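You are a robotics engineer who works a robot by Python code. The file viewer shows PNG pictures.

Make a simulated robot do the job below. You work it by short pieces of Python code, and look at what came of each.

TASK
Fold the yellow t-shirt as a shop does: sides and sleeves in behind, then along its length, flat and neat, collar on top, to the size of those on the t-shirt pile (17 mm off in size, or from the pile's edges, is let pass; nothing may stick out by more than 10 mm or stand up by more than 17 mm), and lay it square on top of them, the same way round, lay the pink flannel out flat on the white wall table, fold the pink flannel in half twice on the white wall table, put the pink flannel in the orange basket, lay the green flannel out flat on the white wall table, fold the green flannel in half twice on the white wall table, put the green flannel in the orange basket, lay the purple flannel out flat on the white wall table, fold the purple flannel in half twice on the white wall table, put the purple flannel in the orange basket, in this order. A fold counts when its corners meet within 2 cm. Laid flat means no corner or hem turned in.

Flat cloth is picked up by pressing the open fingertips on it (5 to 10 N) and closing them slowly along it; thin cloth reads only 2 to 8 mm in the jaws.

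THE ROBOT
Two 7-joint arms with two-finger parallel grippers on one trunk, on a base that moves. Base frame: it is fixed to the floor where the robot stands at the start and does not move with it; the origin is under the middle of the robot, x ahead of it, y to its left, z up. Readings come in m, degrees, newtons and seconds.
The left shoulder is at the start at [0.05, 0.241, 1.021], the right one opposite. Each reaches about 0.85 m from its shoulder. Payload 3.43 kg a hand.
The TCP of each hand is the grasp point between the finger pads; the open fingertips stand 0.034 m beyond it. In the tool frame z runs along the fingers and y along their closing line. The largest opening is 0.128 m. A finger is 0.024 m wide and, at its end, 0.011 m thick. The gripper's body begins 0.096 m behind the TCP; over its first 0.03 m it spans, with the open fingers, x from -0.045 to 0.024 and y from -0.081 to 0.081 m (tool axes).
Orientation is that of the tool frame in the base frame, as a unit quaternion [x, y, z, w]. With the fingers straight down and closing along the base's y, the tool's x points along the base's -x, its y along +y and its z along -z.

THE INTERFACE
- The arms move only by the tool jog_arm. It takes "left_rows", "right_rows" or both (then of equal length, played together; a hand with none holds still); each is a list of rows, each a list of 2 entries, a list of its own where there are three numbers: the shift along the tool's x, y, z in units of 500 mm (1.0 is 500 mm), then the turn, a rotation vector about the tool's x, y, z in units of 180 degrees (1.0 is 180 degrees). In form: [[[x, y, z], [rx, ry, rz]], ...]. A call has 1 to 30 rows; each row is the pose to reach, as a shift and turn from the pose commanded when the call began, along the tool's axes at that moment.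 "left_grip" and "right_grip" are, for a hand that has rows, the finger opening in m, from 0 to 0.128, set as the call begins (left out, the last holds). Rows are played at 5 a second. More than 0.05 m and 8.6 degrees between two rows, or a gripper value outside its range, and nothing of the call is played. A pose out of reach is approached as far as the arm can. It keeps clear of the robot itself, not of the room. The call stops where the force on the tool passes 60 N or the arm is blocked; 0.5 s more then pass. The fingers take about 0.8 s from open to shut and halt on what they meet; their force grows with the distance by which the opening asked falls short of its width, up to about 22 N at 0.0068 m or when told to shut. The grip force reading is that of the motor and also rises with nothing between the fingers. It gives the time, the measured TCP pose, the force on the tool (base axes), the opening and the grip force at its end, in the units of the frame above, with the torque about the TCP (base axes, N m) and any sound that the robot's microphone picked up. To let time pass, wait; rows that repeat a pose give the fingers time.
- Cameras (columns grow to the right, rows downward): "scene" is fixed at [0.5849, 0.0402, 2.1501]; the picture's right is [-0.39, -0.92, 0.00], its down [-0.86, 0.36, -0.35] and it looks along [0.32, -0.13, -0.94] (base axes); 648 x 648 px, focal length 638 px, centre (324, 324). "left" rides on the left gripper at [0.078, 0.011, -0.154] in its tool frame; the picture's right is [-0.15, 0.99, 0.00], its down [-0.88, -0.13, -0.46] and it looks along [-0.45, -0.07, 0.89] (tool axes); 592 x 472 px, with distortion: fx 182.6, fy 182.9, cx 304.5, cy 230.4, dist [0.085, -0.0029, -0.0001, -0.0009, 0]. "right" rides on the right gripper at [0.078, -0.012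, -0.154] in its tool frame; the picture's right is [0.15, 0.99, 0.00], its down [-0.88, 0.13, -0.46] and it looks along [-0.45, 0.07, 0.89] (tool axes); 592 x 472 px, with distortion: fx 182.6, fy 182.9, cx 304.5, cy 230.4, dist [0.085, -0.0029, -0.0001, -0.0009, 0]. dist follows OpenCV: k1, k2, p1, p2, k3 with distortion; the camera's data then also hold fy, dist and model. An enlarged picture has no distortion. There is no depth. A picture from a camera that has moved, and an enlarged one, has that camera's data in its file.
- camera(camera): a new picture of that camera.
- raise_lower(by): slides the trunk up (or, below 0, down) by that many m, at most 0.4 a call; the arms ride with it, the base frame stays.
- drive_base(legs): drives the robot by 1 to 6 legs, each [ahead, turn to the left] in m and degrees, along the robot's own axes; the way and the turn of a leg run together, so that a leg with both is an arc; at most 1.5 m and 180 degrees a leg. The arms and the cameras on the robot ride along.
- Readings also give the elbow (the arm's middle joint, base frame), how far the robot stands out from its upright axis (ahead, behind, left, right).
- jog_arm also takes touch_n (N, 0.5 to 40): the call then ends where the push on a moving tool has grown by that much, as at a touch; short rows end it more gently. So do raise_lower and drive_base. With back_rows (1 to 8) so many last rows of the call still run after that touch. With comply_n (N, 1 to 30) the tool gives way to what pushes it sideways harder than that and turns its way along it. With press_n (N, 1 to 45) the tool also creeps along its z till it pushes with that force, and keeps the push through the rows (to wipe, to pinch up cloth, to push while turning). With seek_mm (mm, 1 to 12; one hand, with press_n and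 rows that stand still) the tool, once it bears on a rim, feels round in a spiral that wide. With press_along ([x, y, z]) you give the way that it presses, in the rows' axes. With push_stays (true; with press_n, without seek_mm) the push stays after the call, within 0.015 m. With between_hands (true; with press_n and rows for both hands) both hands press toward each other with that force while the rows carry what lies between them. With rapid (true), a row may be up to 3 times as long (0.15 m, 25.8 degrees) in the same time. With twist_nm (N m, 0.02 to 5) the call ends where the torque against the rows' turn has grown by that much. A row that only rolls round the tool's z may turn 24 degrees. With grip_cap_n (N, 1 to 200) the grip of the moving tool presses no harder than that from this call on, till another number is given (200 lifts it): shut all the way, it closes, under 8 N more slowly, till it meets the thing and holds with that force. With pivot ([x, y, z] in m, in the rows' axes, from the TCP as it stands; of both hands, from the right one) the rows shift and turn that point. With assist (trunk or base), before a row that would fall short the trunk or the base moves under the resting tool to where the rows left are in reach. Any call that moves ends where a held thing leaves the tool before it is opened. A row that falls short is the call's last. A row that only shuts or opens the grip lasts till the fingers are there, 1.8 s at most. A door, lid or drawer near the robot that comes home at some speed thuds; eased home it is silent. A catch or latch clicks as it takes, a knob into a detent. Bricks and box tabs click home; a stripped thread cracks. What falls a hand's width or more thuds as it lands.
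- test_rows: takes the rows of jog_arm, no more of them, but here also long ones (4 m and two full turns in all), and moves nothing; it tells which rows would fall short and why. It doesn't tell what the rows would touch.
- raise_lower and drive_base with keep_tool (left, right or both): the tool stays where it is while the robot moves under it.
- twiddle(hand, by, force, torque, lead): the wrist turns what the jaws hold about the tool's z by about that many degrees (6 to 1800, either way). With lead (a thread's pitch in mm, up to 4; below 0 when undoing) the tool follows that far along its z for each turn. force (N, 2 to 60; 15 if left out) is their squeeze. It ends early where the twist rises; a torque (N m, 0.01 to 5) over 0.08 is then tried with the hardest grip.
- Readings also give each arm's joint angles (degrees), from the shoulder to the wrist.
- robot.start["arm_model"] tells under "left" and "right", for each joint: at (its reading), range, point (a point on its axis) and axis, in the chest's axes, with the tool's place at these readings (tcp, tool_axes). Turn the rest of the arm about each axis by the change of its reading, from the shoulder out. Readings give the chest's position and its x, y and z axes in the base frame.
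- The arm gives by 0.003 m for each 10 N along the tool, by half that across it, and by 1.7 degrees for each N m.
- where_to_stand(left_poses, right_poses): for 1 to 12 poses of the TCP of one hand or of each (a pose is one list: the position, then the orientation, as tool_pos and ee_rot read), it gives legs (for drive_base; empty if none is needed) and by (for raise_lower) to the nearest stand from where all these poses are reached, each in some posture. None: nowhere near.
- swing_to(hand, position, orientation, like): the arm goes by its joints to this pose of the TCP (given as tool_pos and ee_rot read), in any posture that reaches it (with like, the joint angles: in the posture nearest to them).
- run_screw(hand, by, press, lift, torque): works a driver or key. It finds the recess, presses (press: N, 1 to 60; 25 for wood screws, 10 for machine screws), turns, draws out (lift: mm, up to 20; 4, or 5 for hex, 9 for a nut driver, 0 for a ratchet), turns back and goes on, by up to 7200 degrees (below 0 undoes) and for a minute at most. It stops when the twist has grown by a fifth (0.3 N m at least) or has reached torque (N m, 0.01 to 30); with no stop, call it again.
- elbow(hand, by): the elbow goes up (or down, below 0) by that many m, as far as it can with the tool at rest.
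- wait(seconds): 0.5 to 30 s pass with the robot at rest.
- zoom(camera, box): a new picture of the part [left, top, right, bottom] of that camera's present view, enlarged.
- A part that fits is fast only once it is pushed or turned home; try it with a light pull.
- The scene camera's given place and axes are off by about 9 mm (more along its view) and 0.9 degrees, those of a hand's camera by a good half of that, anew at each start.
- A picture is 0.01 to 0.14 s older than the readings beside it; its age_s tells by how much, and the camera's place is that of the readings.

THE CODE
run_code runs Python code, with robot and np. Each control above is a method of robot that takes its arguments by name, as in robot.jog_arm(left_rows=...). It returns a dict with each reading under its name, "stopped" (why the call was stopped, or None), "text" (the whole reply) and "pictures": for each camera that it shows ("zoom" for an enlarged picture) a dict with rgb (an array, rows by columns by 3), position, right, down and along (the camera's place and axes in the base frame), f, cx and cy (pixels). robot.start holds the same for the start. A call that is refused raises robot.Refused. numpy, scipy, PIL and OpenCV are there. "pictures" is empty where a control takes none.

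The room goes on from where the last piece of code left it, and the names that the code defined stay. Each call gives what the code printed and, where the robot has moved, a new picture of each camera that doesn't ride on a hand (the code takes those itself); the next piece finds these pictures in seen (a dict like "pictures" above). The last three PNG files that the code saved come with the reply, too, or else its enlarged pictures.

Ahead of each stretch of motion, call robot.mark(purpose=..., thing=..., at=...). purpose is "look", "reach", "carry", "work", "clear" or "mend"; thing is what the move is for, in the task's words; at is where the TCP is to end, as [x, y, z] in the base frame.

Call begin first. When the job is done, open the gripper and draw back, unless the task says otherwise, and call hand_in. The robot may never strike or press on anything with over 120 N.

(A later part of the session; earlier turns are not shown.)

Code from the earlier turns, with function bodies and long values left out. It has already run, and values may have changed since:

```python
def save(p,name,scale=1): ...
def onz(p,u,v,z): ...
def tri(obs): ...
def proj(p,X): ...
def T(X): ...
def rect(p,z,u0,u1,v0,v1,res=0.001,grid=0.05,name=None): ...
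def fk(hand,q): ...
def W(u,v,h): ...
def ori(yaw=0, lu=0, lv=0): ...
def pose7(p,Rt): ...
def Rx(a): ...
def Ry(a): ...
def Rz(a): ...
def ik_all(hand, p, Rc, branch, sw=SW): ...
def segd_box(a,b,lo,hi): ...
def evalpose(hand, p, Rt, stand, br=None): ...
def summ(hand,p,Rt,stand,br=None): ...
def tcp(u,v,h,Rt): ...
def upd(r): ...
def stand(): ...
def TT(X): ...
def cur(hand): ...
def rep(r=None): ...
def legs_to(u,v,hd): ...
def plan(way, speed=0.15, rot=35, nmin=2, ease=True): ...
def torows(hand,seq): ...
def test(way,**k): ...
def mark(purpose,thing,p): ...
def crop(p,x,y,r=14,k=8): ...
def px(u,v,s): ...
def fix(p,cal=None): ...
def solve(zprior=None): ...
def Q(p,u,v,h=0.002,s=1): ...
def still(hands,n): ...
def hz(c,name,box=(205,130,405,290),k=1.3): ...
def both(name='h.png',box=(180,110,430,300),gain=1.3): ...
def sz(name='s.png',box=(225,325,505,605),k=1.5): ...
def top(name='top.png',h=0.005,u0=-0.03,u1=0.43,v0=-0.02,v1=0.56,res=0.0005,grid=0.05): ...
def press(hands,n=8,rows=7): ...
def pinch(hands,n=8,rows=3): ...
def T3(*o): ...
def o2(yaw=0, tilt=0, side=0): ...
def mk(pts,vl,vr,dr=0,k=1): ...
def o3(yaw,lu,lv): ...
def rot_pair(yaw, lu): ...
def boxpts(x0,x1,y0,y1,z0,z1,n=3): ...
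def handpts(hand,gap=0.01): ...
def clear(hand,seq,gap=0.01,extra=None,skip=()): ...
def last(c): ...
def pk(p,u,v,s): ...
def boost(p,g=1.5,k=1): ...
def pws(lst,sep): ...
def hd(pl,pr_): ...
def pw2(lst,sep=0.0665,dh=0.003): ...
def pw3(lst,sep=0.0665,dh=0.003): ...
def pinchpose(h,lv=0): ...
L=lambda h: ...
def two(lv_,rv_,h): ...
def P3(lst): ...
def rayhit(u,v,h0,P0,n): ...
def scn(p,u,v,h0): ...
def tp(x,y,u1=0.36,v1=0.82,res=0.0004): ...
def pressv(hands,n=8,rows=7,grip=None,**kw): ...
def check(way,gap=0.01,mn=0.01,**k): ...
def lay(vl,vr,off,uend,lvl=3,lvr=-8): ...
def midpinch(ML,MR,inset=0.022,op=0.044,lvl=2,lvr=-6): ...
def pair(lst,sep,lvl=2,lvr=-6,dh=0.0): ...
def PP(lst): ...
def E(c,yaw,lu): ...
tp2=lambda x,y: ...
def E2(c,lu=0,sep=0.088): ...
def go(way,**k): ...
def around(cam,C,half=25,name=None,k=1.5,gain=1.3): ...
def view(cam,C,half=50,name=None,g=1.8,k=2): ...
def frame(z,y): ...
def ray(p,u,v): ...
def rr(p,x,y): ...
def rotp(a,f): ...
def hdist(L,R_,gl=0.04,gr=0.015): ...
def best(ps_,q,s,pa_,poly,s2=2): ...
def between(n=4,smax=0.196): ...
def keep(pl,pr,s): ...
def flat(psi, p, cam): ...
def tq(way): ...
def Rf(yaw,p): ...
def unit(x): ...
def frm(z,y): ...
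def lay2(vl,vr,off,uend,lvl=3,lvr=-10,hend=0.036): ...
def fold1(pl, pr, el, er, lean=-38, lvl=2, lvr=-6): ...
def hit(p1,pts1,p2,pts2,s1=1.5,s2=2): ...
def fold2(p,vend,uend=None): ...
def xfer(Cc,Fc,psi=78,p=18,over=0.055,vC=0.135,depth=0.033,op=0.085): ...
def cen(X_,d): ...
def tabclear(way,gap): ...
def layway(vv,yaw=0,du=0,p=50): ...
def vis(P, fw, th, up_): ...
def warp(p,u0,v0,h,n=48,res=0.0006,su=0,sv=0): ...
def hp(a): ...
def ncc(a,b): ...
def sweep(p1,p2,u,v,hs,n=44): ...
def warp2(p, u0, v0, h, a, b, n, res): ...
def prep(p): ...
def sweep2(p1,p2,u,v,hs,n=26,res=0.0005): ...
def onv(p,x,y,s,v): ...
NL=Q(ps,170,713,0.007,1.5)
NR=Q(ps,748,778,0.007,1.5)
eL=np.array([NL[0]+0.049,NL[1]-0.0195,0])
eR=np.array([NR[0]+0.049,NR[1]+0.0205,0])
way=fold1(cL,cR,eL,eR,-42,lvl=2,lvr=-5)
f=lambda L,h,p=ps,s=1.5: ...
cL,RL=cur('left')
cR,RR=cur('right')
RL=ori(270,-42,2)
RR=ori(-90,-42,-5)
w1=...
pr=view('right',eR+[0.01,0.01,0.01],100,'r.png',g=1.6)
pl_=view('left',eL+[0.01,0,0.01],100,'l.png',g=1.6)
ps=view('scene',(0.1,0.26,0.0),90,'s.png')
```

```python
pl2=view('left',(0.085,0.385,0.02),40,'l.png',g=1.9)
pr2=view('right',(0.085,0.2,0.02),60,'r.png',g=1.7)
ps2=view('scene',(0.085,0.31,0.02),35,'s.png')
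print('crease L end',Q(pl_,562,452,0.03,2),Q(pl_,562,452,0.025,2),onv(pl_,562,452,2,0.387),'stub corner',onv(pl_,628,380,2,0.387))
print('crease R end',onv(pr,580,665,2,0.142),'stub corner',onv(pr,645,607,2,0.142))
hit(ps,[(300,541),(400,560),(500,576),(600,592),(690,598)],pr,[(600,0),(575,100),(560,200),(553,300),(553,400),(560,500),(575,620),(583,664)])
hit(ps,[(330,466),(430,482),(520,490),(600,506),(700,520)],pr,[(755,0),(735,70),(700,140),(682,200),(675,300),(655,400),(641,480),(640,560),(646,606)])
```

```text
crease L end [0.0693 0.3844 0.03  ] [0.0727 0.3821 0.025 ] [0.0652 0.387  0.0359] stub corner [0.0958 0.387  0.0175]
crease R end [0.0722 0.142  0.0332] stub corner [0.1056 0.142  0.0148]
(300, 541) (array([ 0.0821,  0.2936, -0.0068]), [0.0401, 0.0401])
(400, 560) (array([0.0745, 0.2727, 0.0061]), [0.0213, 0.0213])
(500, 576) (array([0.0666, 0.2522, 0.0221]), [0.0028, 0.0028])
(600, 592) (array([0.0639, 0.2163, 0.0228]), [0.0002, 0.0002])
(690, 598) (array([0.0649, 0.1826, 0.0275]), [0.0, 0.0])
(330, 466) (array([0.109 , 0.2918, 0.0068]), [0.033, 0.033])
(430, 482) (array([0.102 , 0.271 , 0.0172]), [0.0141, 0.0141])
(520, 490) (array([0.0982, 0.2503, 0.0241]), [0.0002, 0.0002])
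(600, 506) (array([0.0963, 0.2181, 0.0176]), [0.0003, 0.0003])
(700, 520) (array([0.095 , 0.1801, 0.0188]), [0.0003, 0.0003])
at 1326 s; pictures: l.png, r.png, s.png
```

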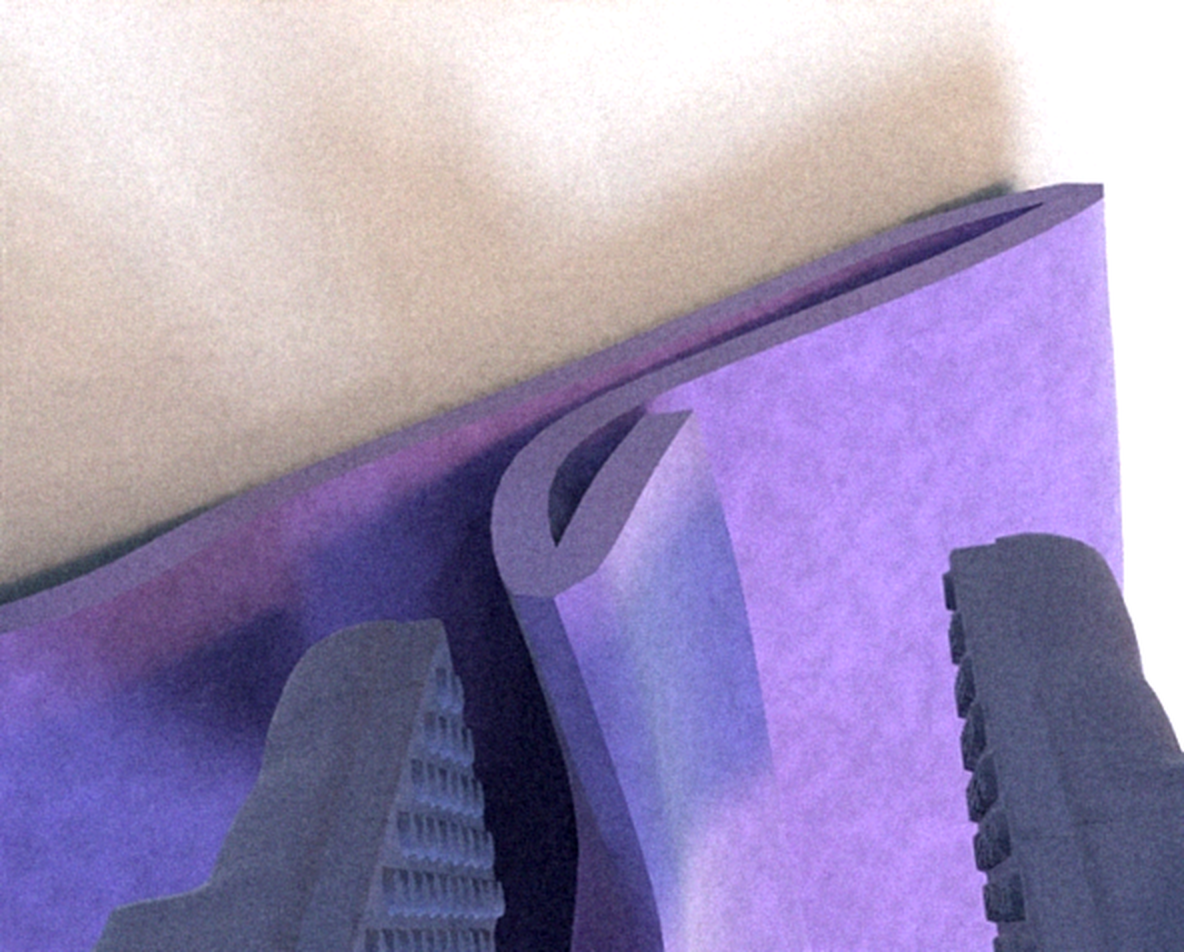

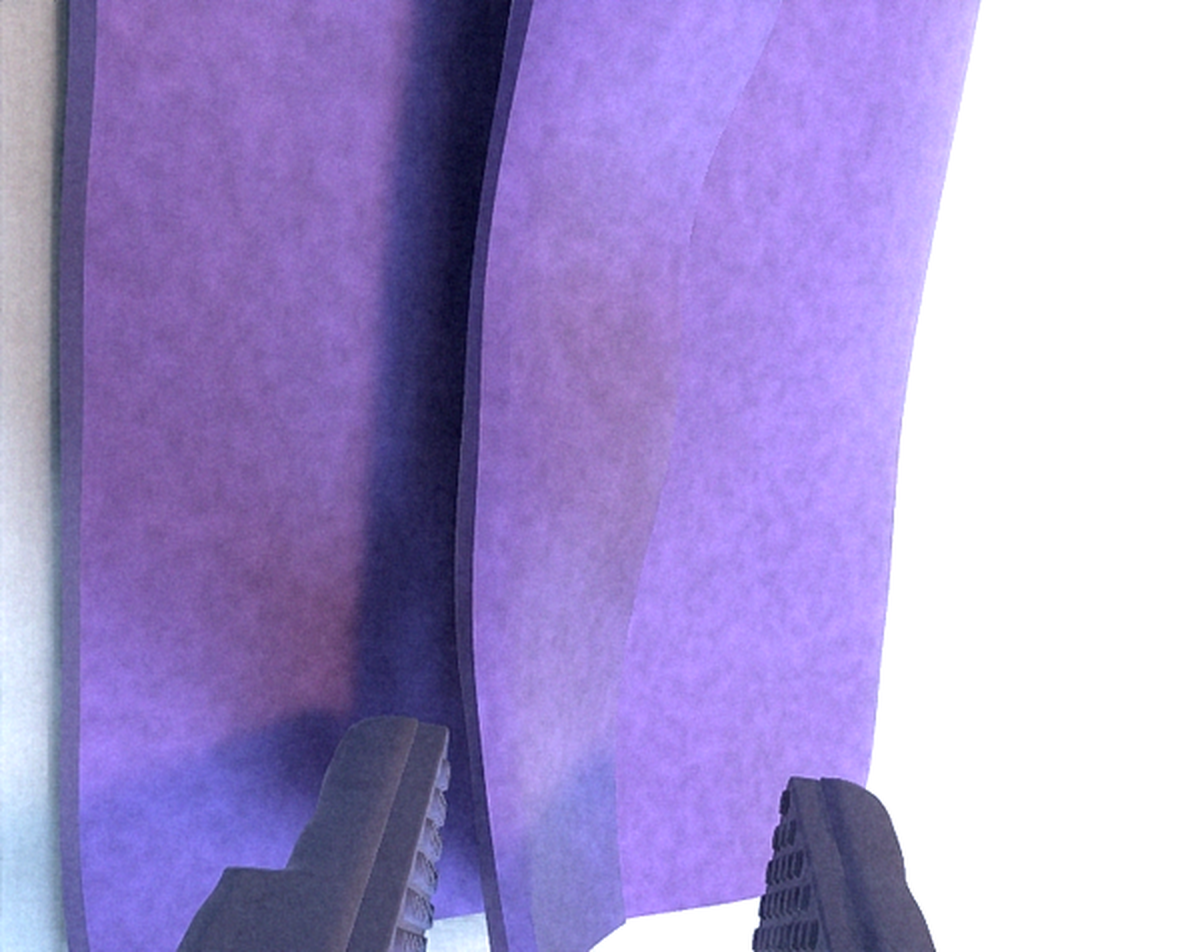

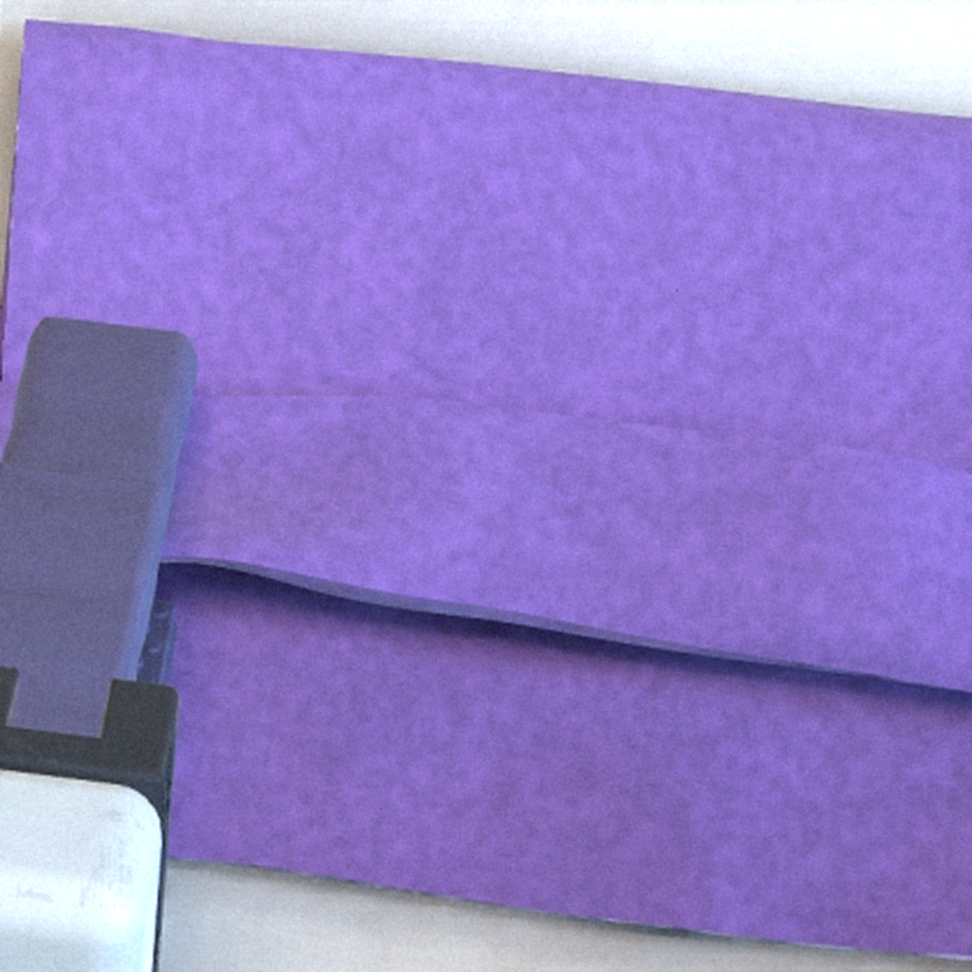

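```python
cL,_=cur('left');cR,_=cur('right')
RPin=ori(270,-8,28);RPl=ori(-90,-8,-18)
pin=np.array([0.130,0.369,0.0225]);st=np.array([0.117,0.336,0.0195])
way={'left':[(cL+[-0.012,0,0.018],ori(270,-42,3)),((0.09,0.372,0.075),ori(270,-28,15)),(pin+[0,0.004,0.03],ori(270,-10,27)),(pin,RPin)],
     'right':[(cR+[-0.012,0,0.018],ori(-90,-42,-6)),((0.09,0.22,0.075),ori(-90,-28,-12)),(st+[0,-0.015,0.035],ori(-90,-10,-18)),(st+[0,0,0.006],RPl)]}
check(way,0.0,mn=0.0)
wp={'right':[(st,RPl),((0.048,0.336,0.0195),RPl),((0.055,0.30,0.019),RPl),((0.056,0.14,0.019),ori(-90,-8,-12))]}
print(tq({'right':way['right']+wp['right'],'left':way['left']+[way['left'][-1]]*4}))
```

```text
left {}
right {}
hands 0.011 9 of 10
10 rows; left hand would fall short: row 2 (row 2: joint 4 at its end (1 is at the shoulder); short by 0.014 m and 2.0 degrees; another posture of the arm reaches the last pose; with assist the robot looks for a place from which the rows are in reach)
*** NOT OK
row 2: joint 4 at its end (1 is at the shoulder); short by 0.013 m and 2.0 degrees; another posture of the arm
at 1326 s; pictures: scene
```

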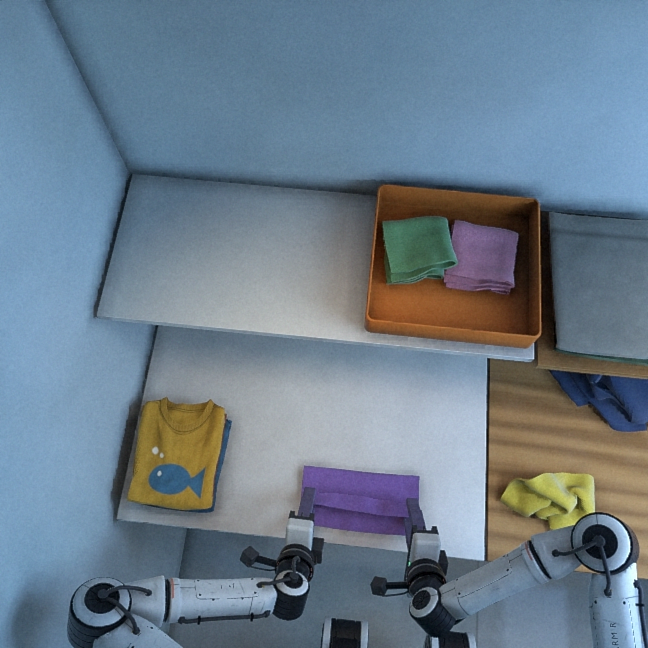

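```python
st=np.array([0.116,0.329,0.0195])
way={'left':[(cL+[-0.008,0,0.018],ori(270,-35,3)),((0.09,0.372,0.075),ori(270,-22,15)),(pin+[0,0.004,0.03],ori(270,-10,27)),(pin,RPin)],
     'right':[(cR+[-0.012,0,0.018],ori(-90,-40,-6)),((0.09,0.22,0.075),ori(-90,-28,-12)),(st+[0,-0.015,0.035],ori(-90,-10,-18)),(st+[0,0,0.008],RPl)]}
ok=check(way,0.0,mn=0.0)
wp={'right':[(st,RPl),((0.048,0.331,0.0195),RPl),((0.055,0.30,0.019),RPl),((0.056,0.14,0.019),ori(-90,-8,-12))]}
t=tq({'right':way['right']+wp['right'],'left':way['left']+[way['left'][-1]]*4});print(t)
if t=='ok':
    mark('mend','purple flannel',pin)
    r=go({h:way[h][:1] for h in way},speed=0.06,ease=False,quiet=True)
    r=go({h:way[h][1:] for h in way},speed=0.13,grip={'left':0.0,'right':0.0},quiet=True)
    r=pressv(['left'],n=6,rows=6)
    pr=view('right',(0.09,0.34,0.02),70,'r.png',g=1.7)
    pl_=view('left',(0.09,0.36,0.02),70,'l.png',g=1.8)
    ps=view('scene',(0.1,0.26,0.0),90,'s.png')
```

```text
left {}
right {}
hands 0.019 9 of 10
10 rows; every row is in reach
ok
stopped: None t 1331.0 {'left_mean force': [3.84, -0.2, 2.81], 'right_mean force': [0.27, 1.34, 0.93], "left joints allow a turn about the tool's z of": [100.0, -250.0], 'stops so far': 1}
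stand [-0.334  0.13  -0.1    1.139] out [0.52, 0.28, 0.58, 0.3]
left tip [0.1301 0.3691 0.0176] z [ 0.13 -0.47 -0.87] x [ 0.06  0.88 -0.47] gap 0.0 gf 17.6 F [4.  1.7 3.5] el [-0.14  0.64  0.38] q [  92   64 -116  100  112  -45  -70]
right tip [0.1169 0.3284 0.0279] z [ 0.14  0.31 -0.94] x [-0.04  0.95  0.3 ] gap 0.0 gf 16.1 F [-0.3  1.8  1.4] el [ 0.01 -0.04  0.34] q [  83   -9 -101   71  -99   60   -8]
at 1331 s; pictures: scene, r.png, l.png, s.png
```

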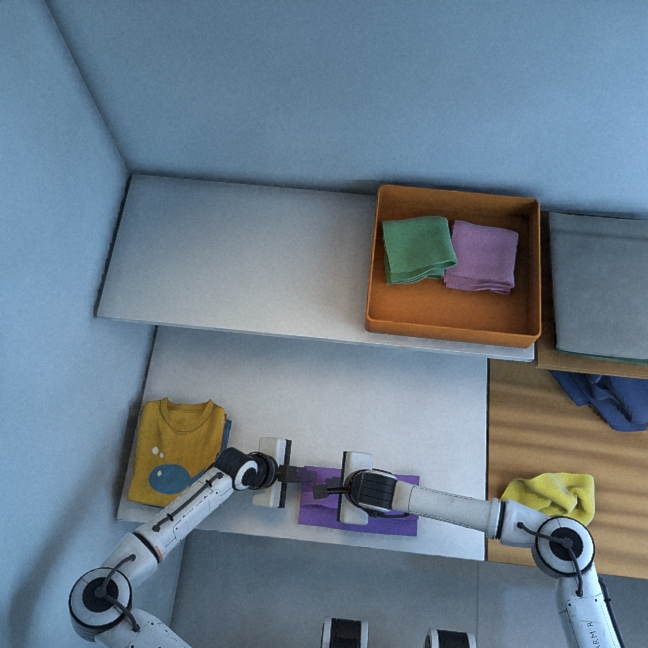

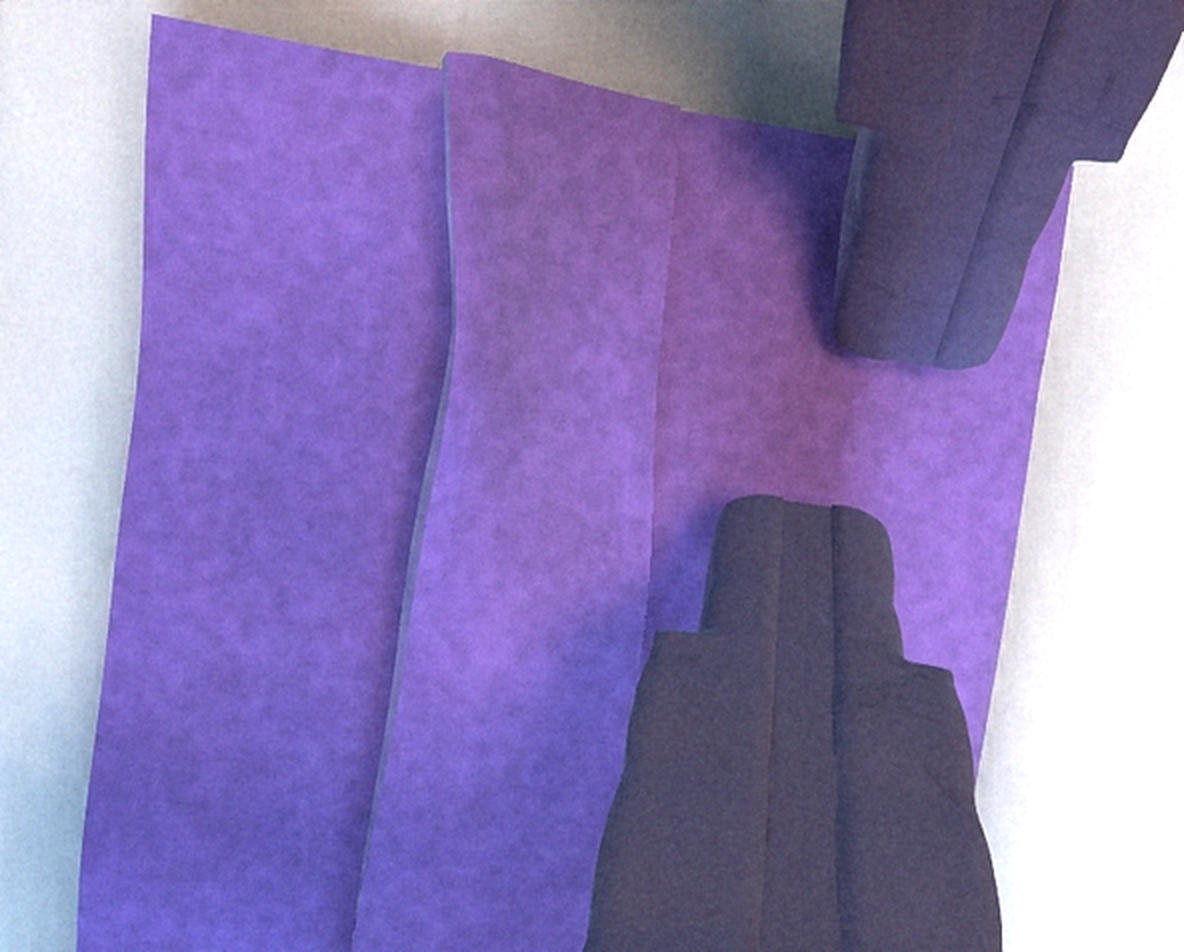

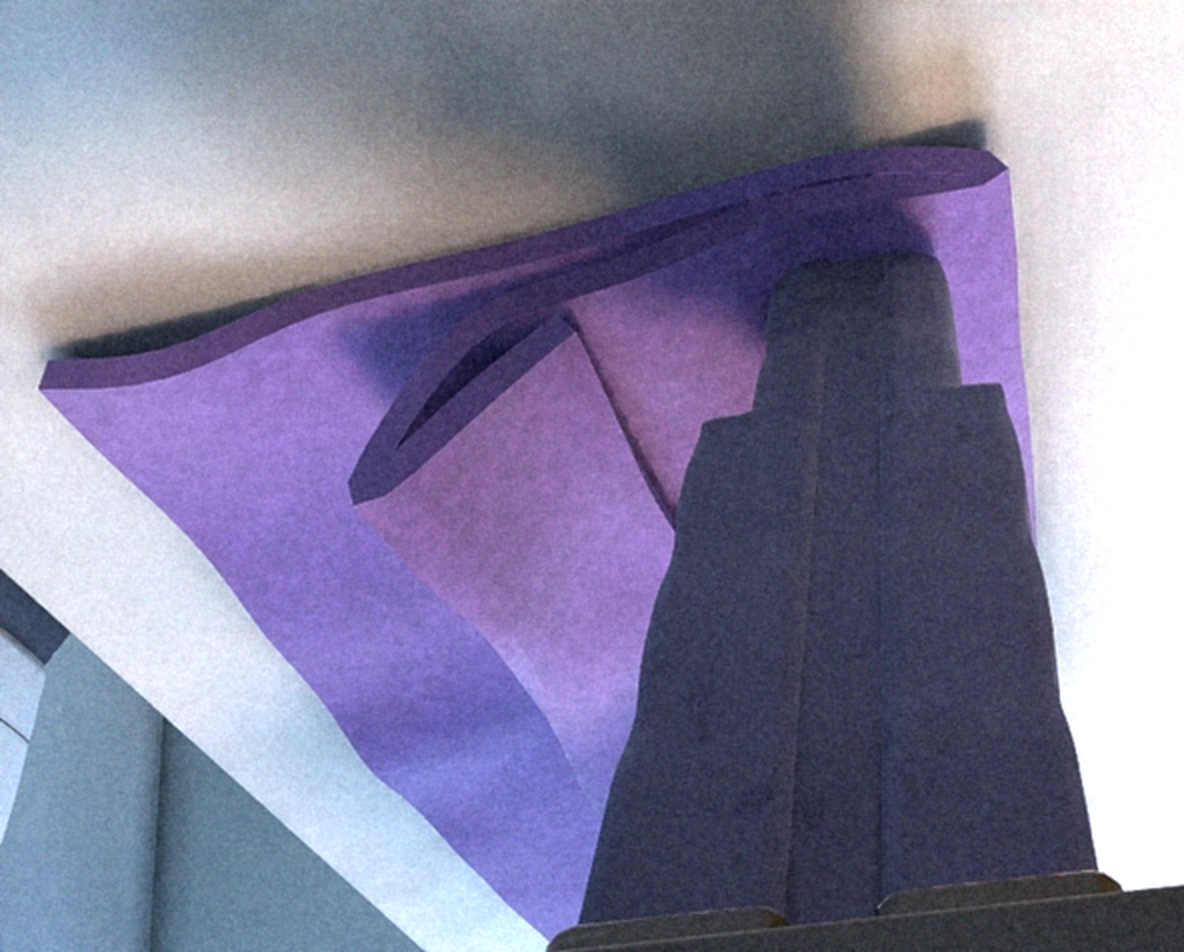

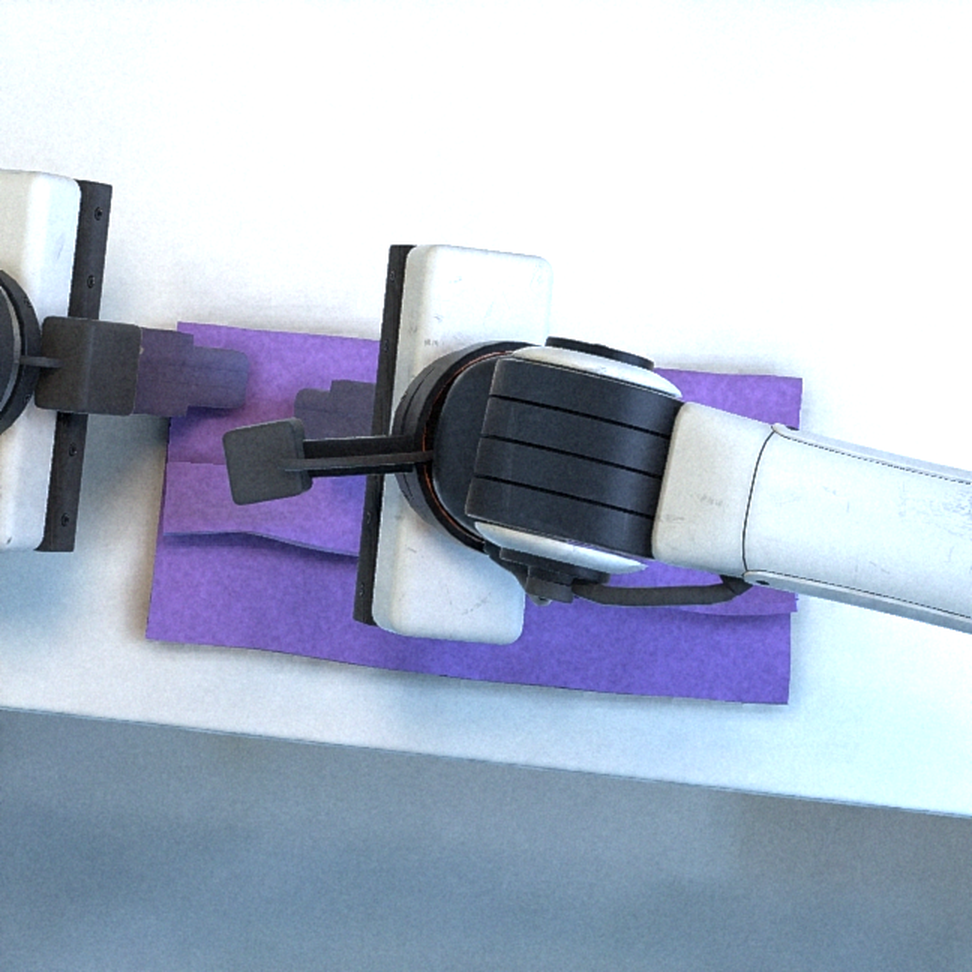

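```python
wp={'right':[((0.115,0.329,0.0188),RPl),((0.085,0.331,0.0188),RPl),((0.05,0.333,0.0195),RPl)]}
if test(wp):
    mark('mend','purple flannel',(0.05,0.333,0.0195))
    r=go(wp,speed=0.045)
    pr=view('right',(0.07,0.32,0.02),85,'r.png',g=1.7)
    pl_=view('left',(0.08,0.36,0.02),70,'l.png',g=1.8)
    ps=view('scene',(0.1,0.26,0.0),90,'s.png')
```

```text
5 rows; every row is in reach
stopped: None t 1333.5 {"right joints allow a turn about the tool's z of": [190.0, -180.0], 'stops so far': 1}
stand [-0.334  0.13  -0.1    1.142] out [0.52, 0.28, 0.58, 0.3]
left tip [0.13   0.369  0.0177] z [ 0.13 -0.47 -0.87] x [ 0.06  0.88 -0.47] gap 0.0 gf 17.4 F [2.4 2.1 2.8] el [-0.13  0.64  0.38] q [  91   64 -116  100  112  -45  -70]
right tip [0.0503 0.3333 0.0194] z [ 0.13  0.31 -0.94] x [-0.04  0.95  0.31] gap 0.0 gf 16.7 F [ 1.2 -0.   1.2] el [ 0.02 -0.04  0.35] q [  84   -9 -104   83 -105   59    7]
at 1334 s; pictures: scene, r.png, l.png, s.png
```

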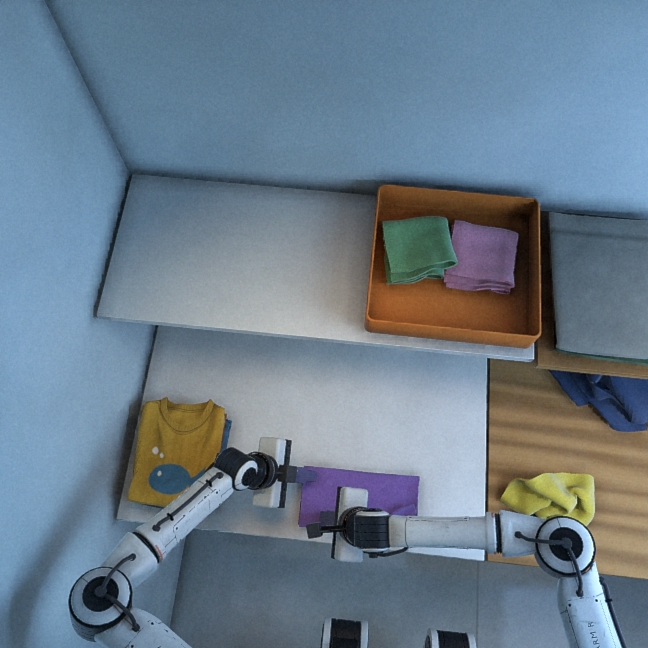

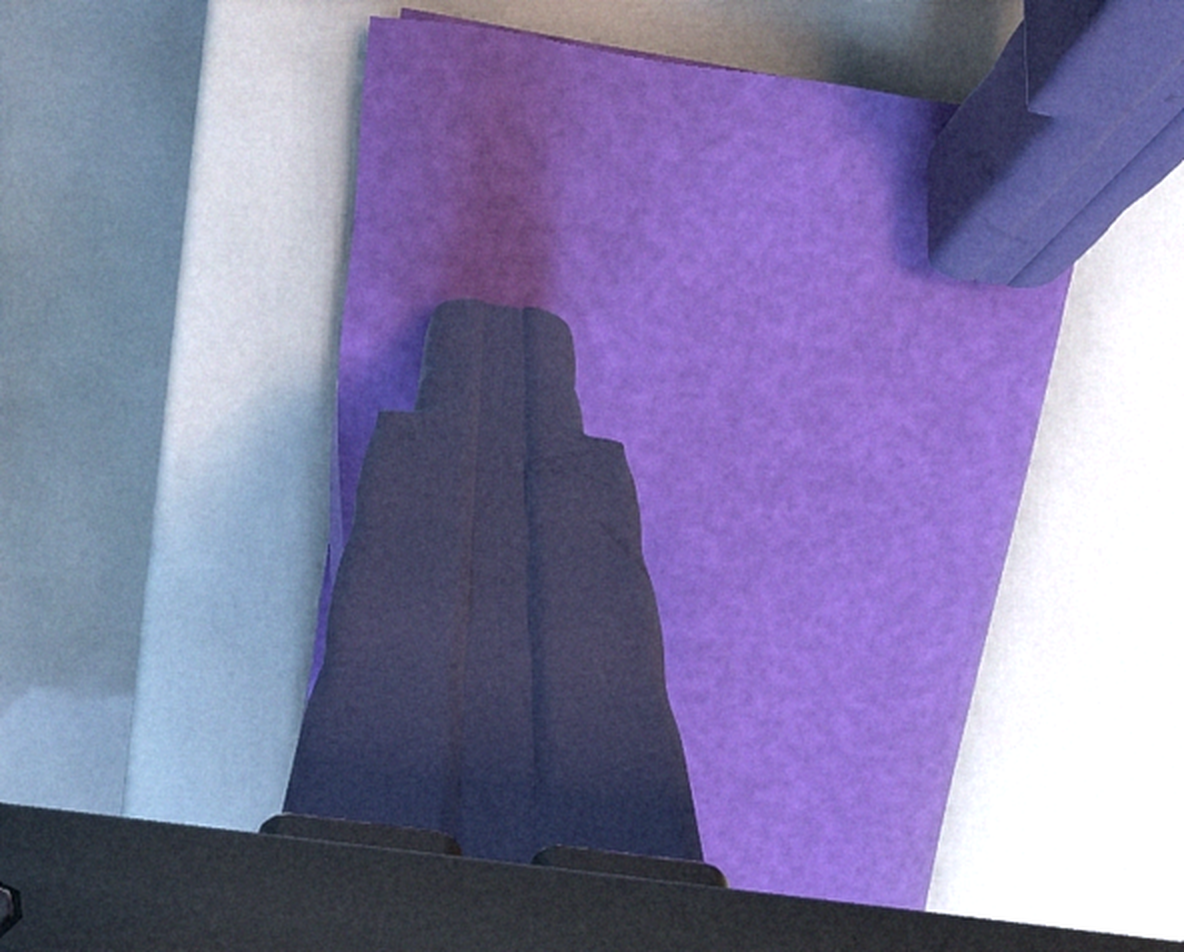

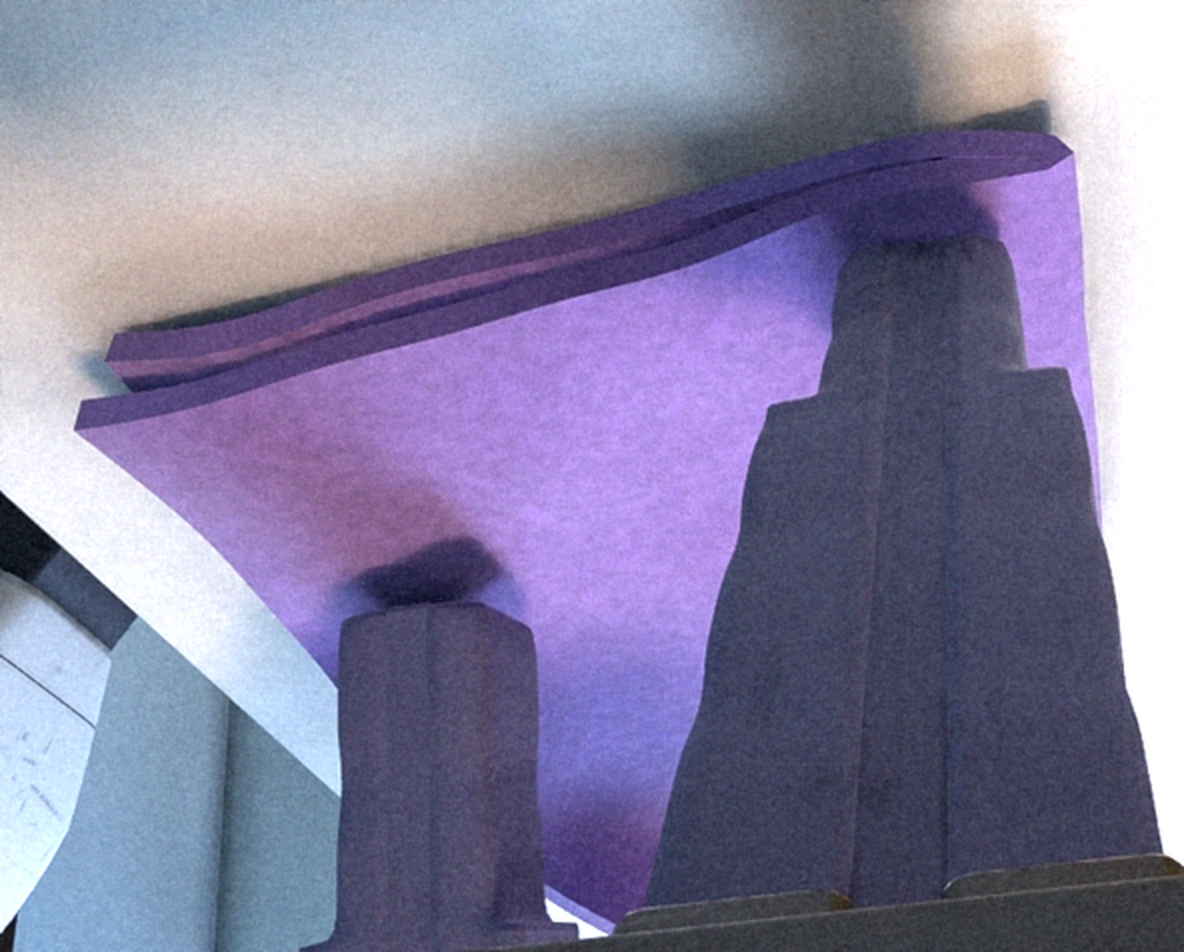

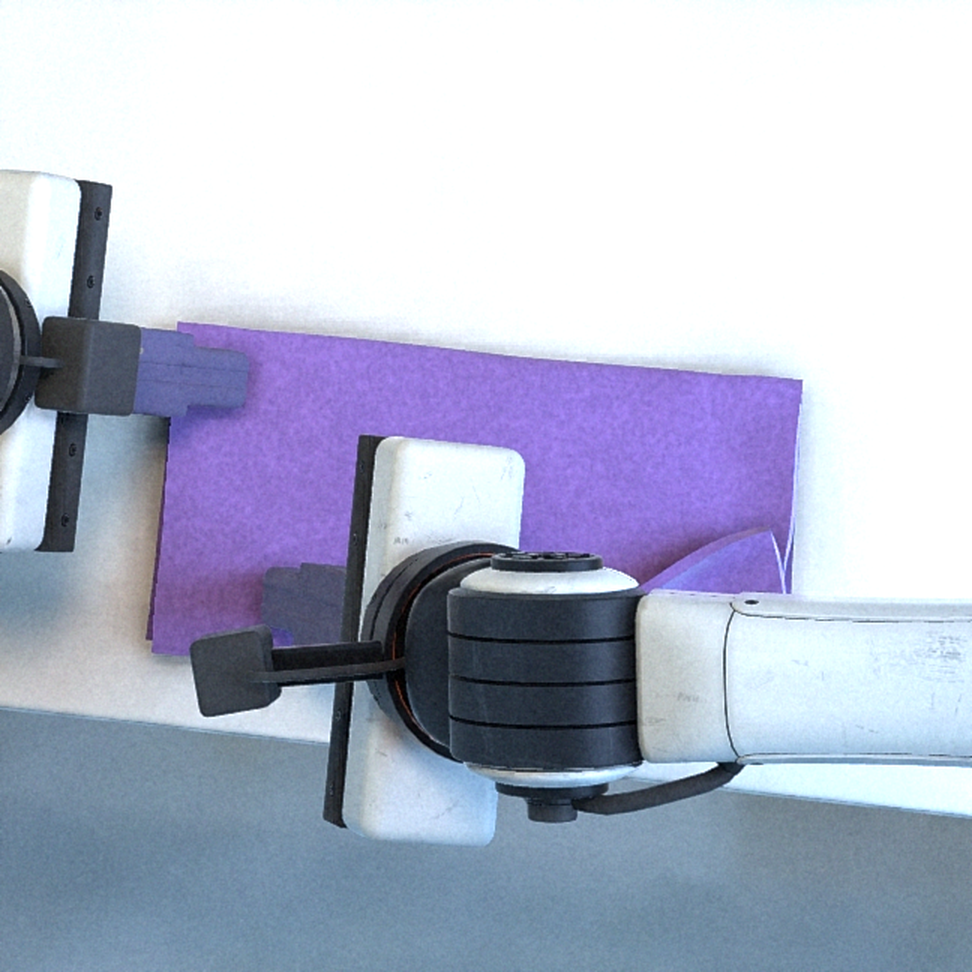

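```python
wp={'right':[((0.054,0.30,0.0205),RPl),((0.056,0.22,0.020),ori(-90,-8,-14)),((0.055,0.15,0.0195),ori(-90,-8,-12)),((0.05,0.125,0.022),ori(-90,-8,-12))]}
if test(wp):
    mark('mend','purple flannel',(0.05,0.125,0.022))
    r=go(wp,speed=0.09)
    pr=view('right',(0.07,0.18,0.01),100,'r.png',g=1.5)
    ps=view('scene',(0.1,0.26,0.0),90,'s.png')
```

```text
9 rows; every row is in reach
stopped: None t 1336.7 {"right joints allow a turn about the tool's z of": [210.0, -180.0], 'stops so far': 1}
stand [-0.334  0.13  -0.1    1.142] out [0.52, 0.28, 0.58, 0.41]
left tip [0.13   0.369  0.0176] z [ 0.13 -0.47 -0.87] x [ 0.06  0.88 -0.47] gap 0.0 gf 17.8 F [2.6 1.9 2.4] el [-0.13  0.64  0.38] q [  91   64 -116  100  112  -45  -70]
right tip [0.0498 0.1249 0.022 ] z [ 0.14  0.21 -0.97] x [-0.03  0.98  0.21] gap 0.0 gf 16.8 F [-0.8  2.   0.9] el [ 0.01 -0.22  0.38] q [  91   23 -110  115 -108   60    6]
at 1337 s; pictures: scene, r.png, s.png
```

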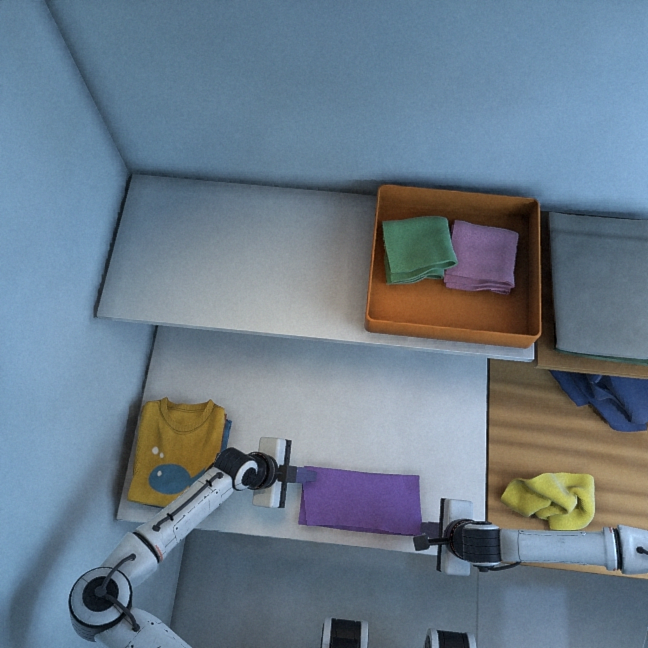

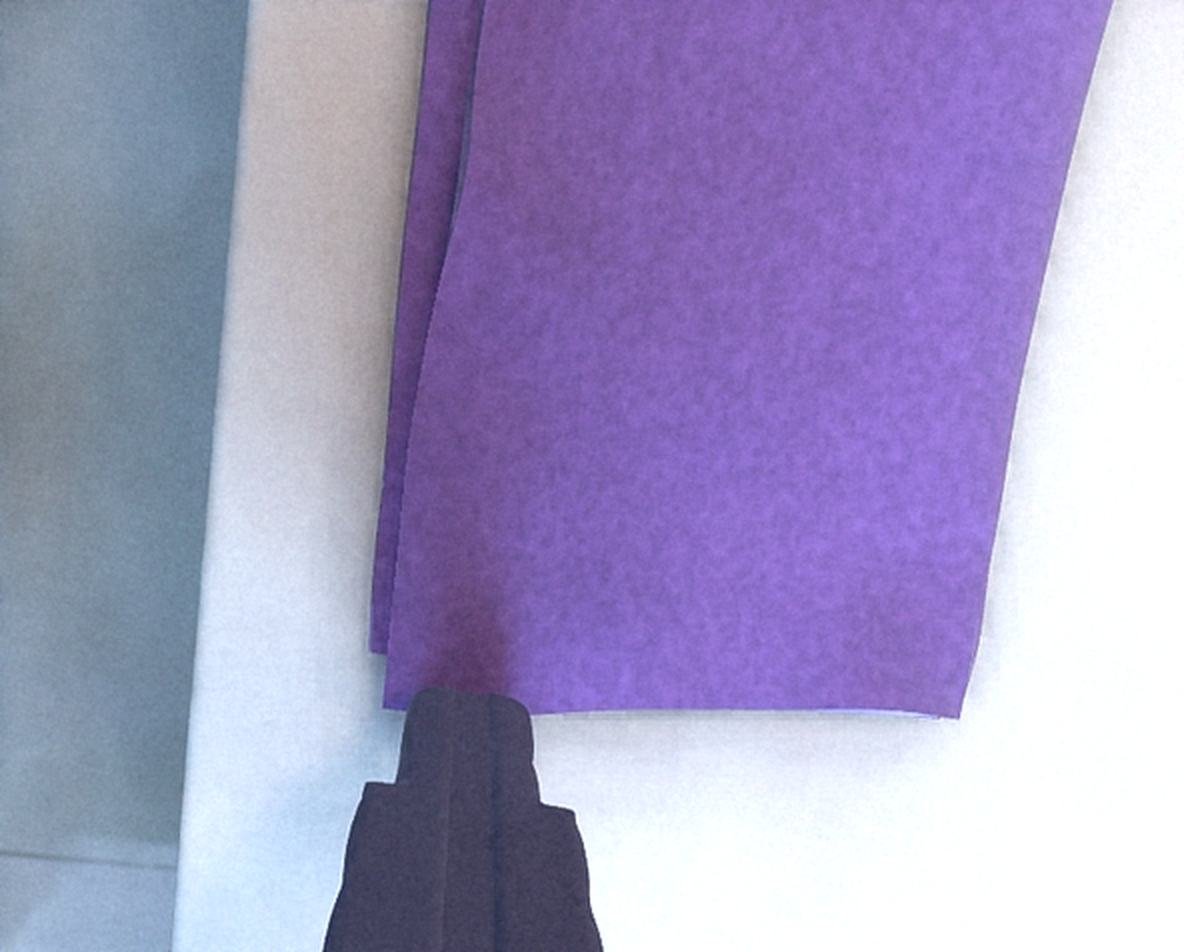

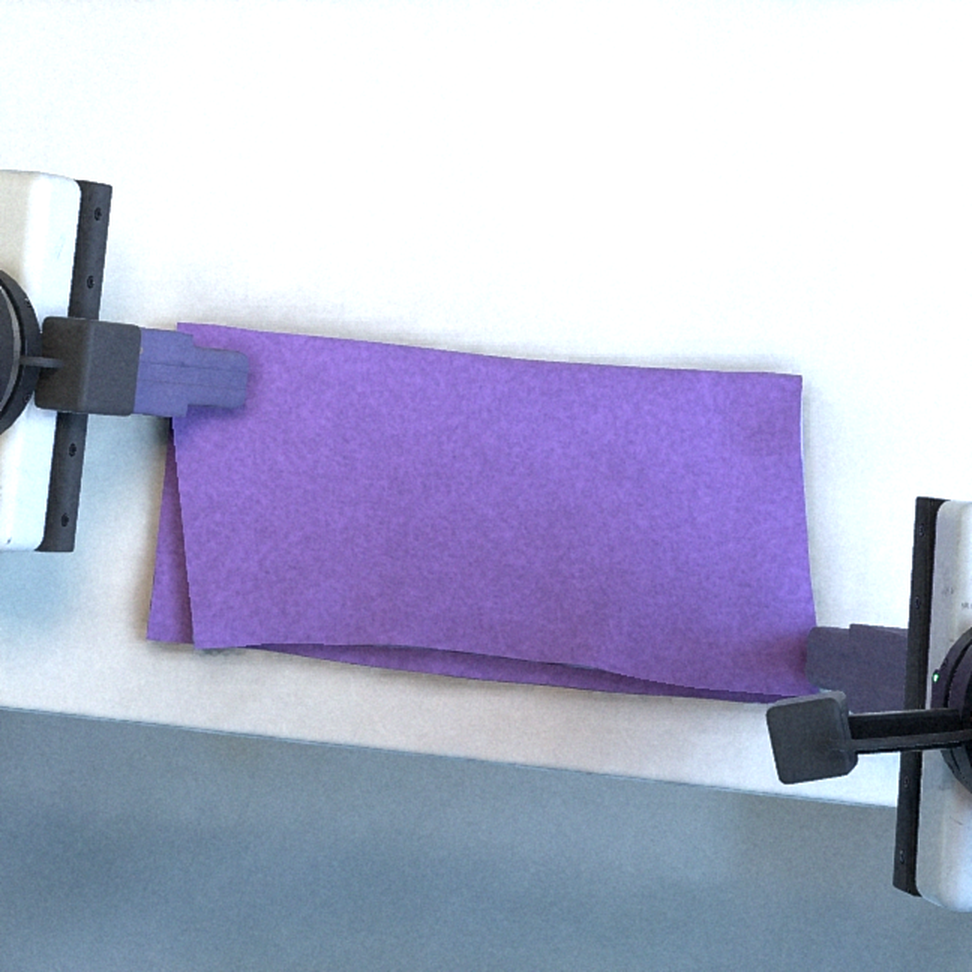

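```python
print('left top',Q(ps,196,648,0.013,1.5),'bottom',Q(ps,147,638,0.008,1.5))
print('right top',Q(pr,385,708,0.013,2),'bottom',Q(pr,370,653,0.008,2))
pl_=view('left',(0.05,0.31,0.015),60,'l.png',g=1.8)
pr=view('right',(0.05,0.27,0.015),90,'r.png',g=1.6)
ps=view('scene',(0.06,0.29,0.01),55,'s.png')
```

```text
left top [0.0278 0.3681 0.013 ] bottom [0.0298 0.3875 0.008 ]
right top [0.0354 0.1311 0.013 ] bottom [0.0318 0.1404 0.008 ]
at 1337 s; pictures: l.png, r.png, s.png
```

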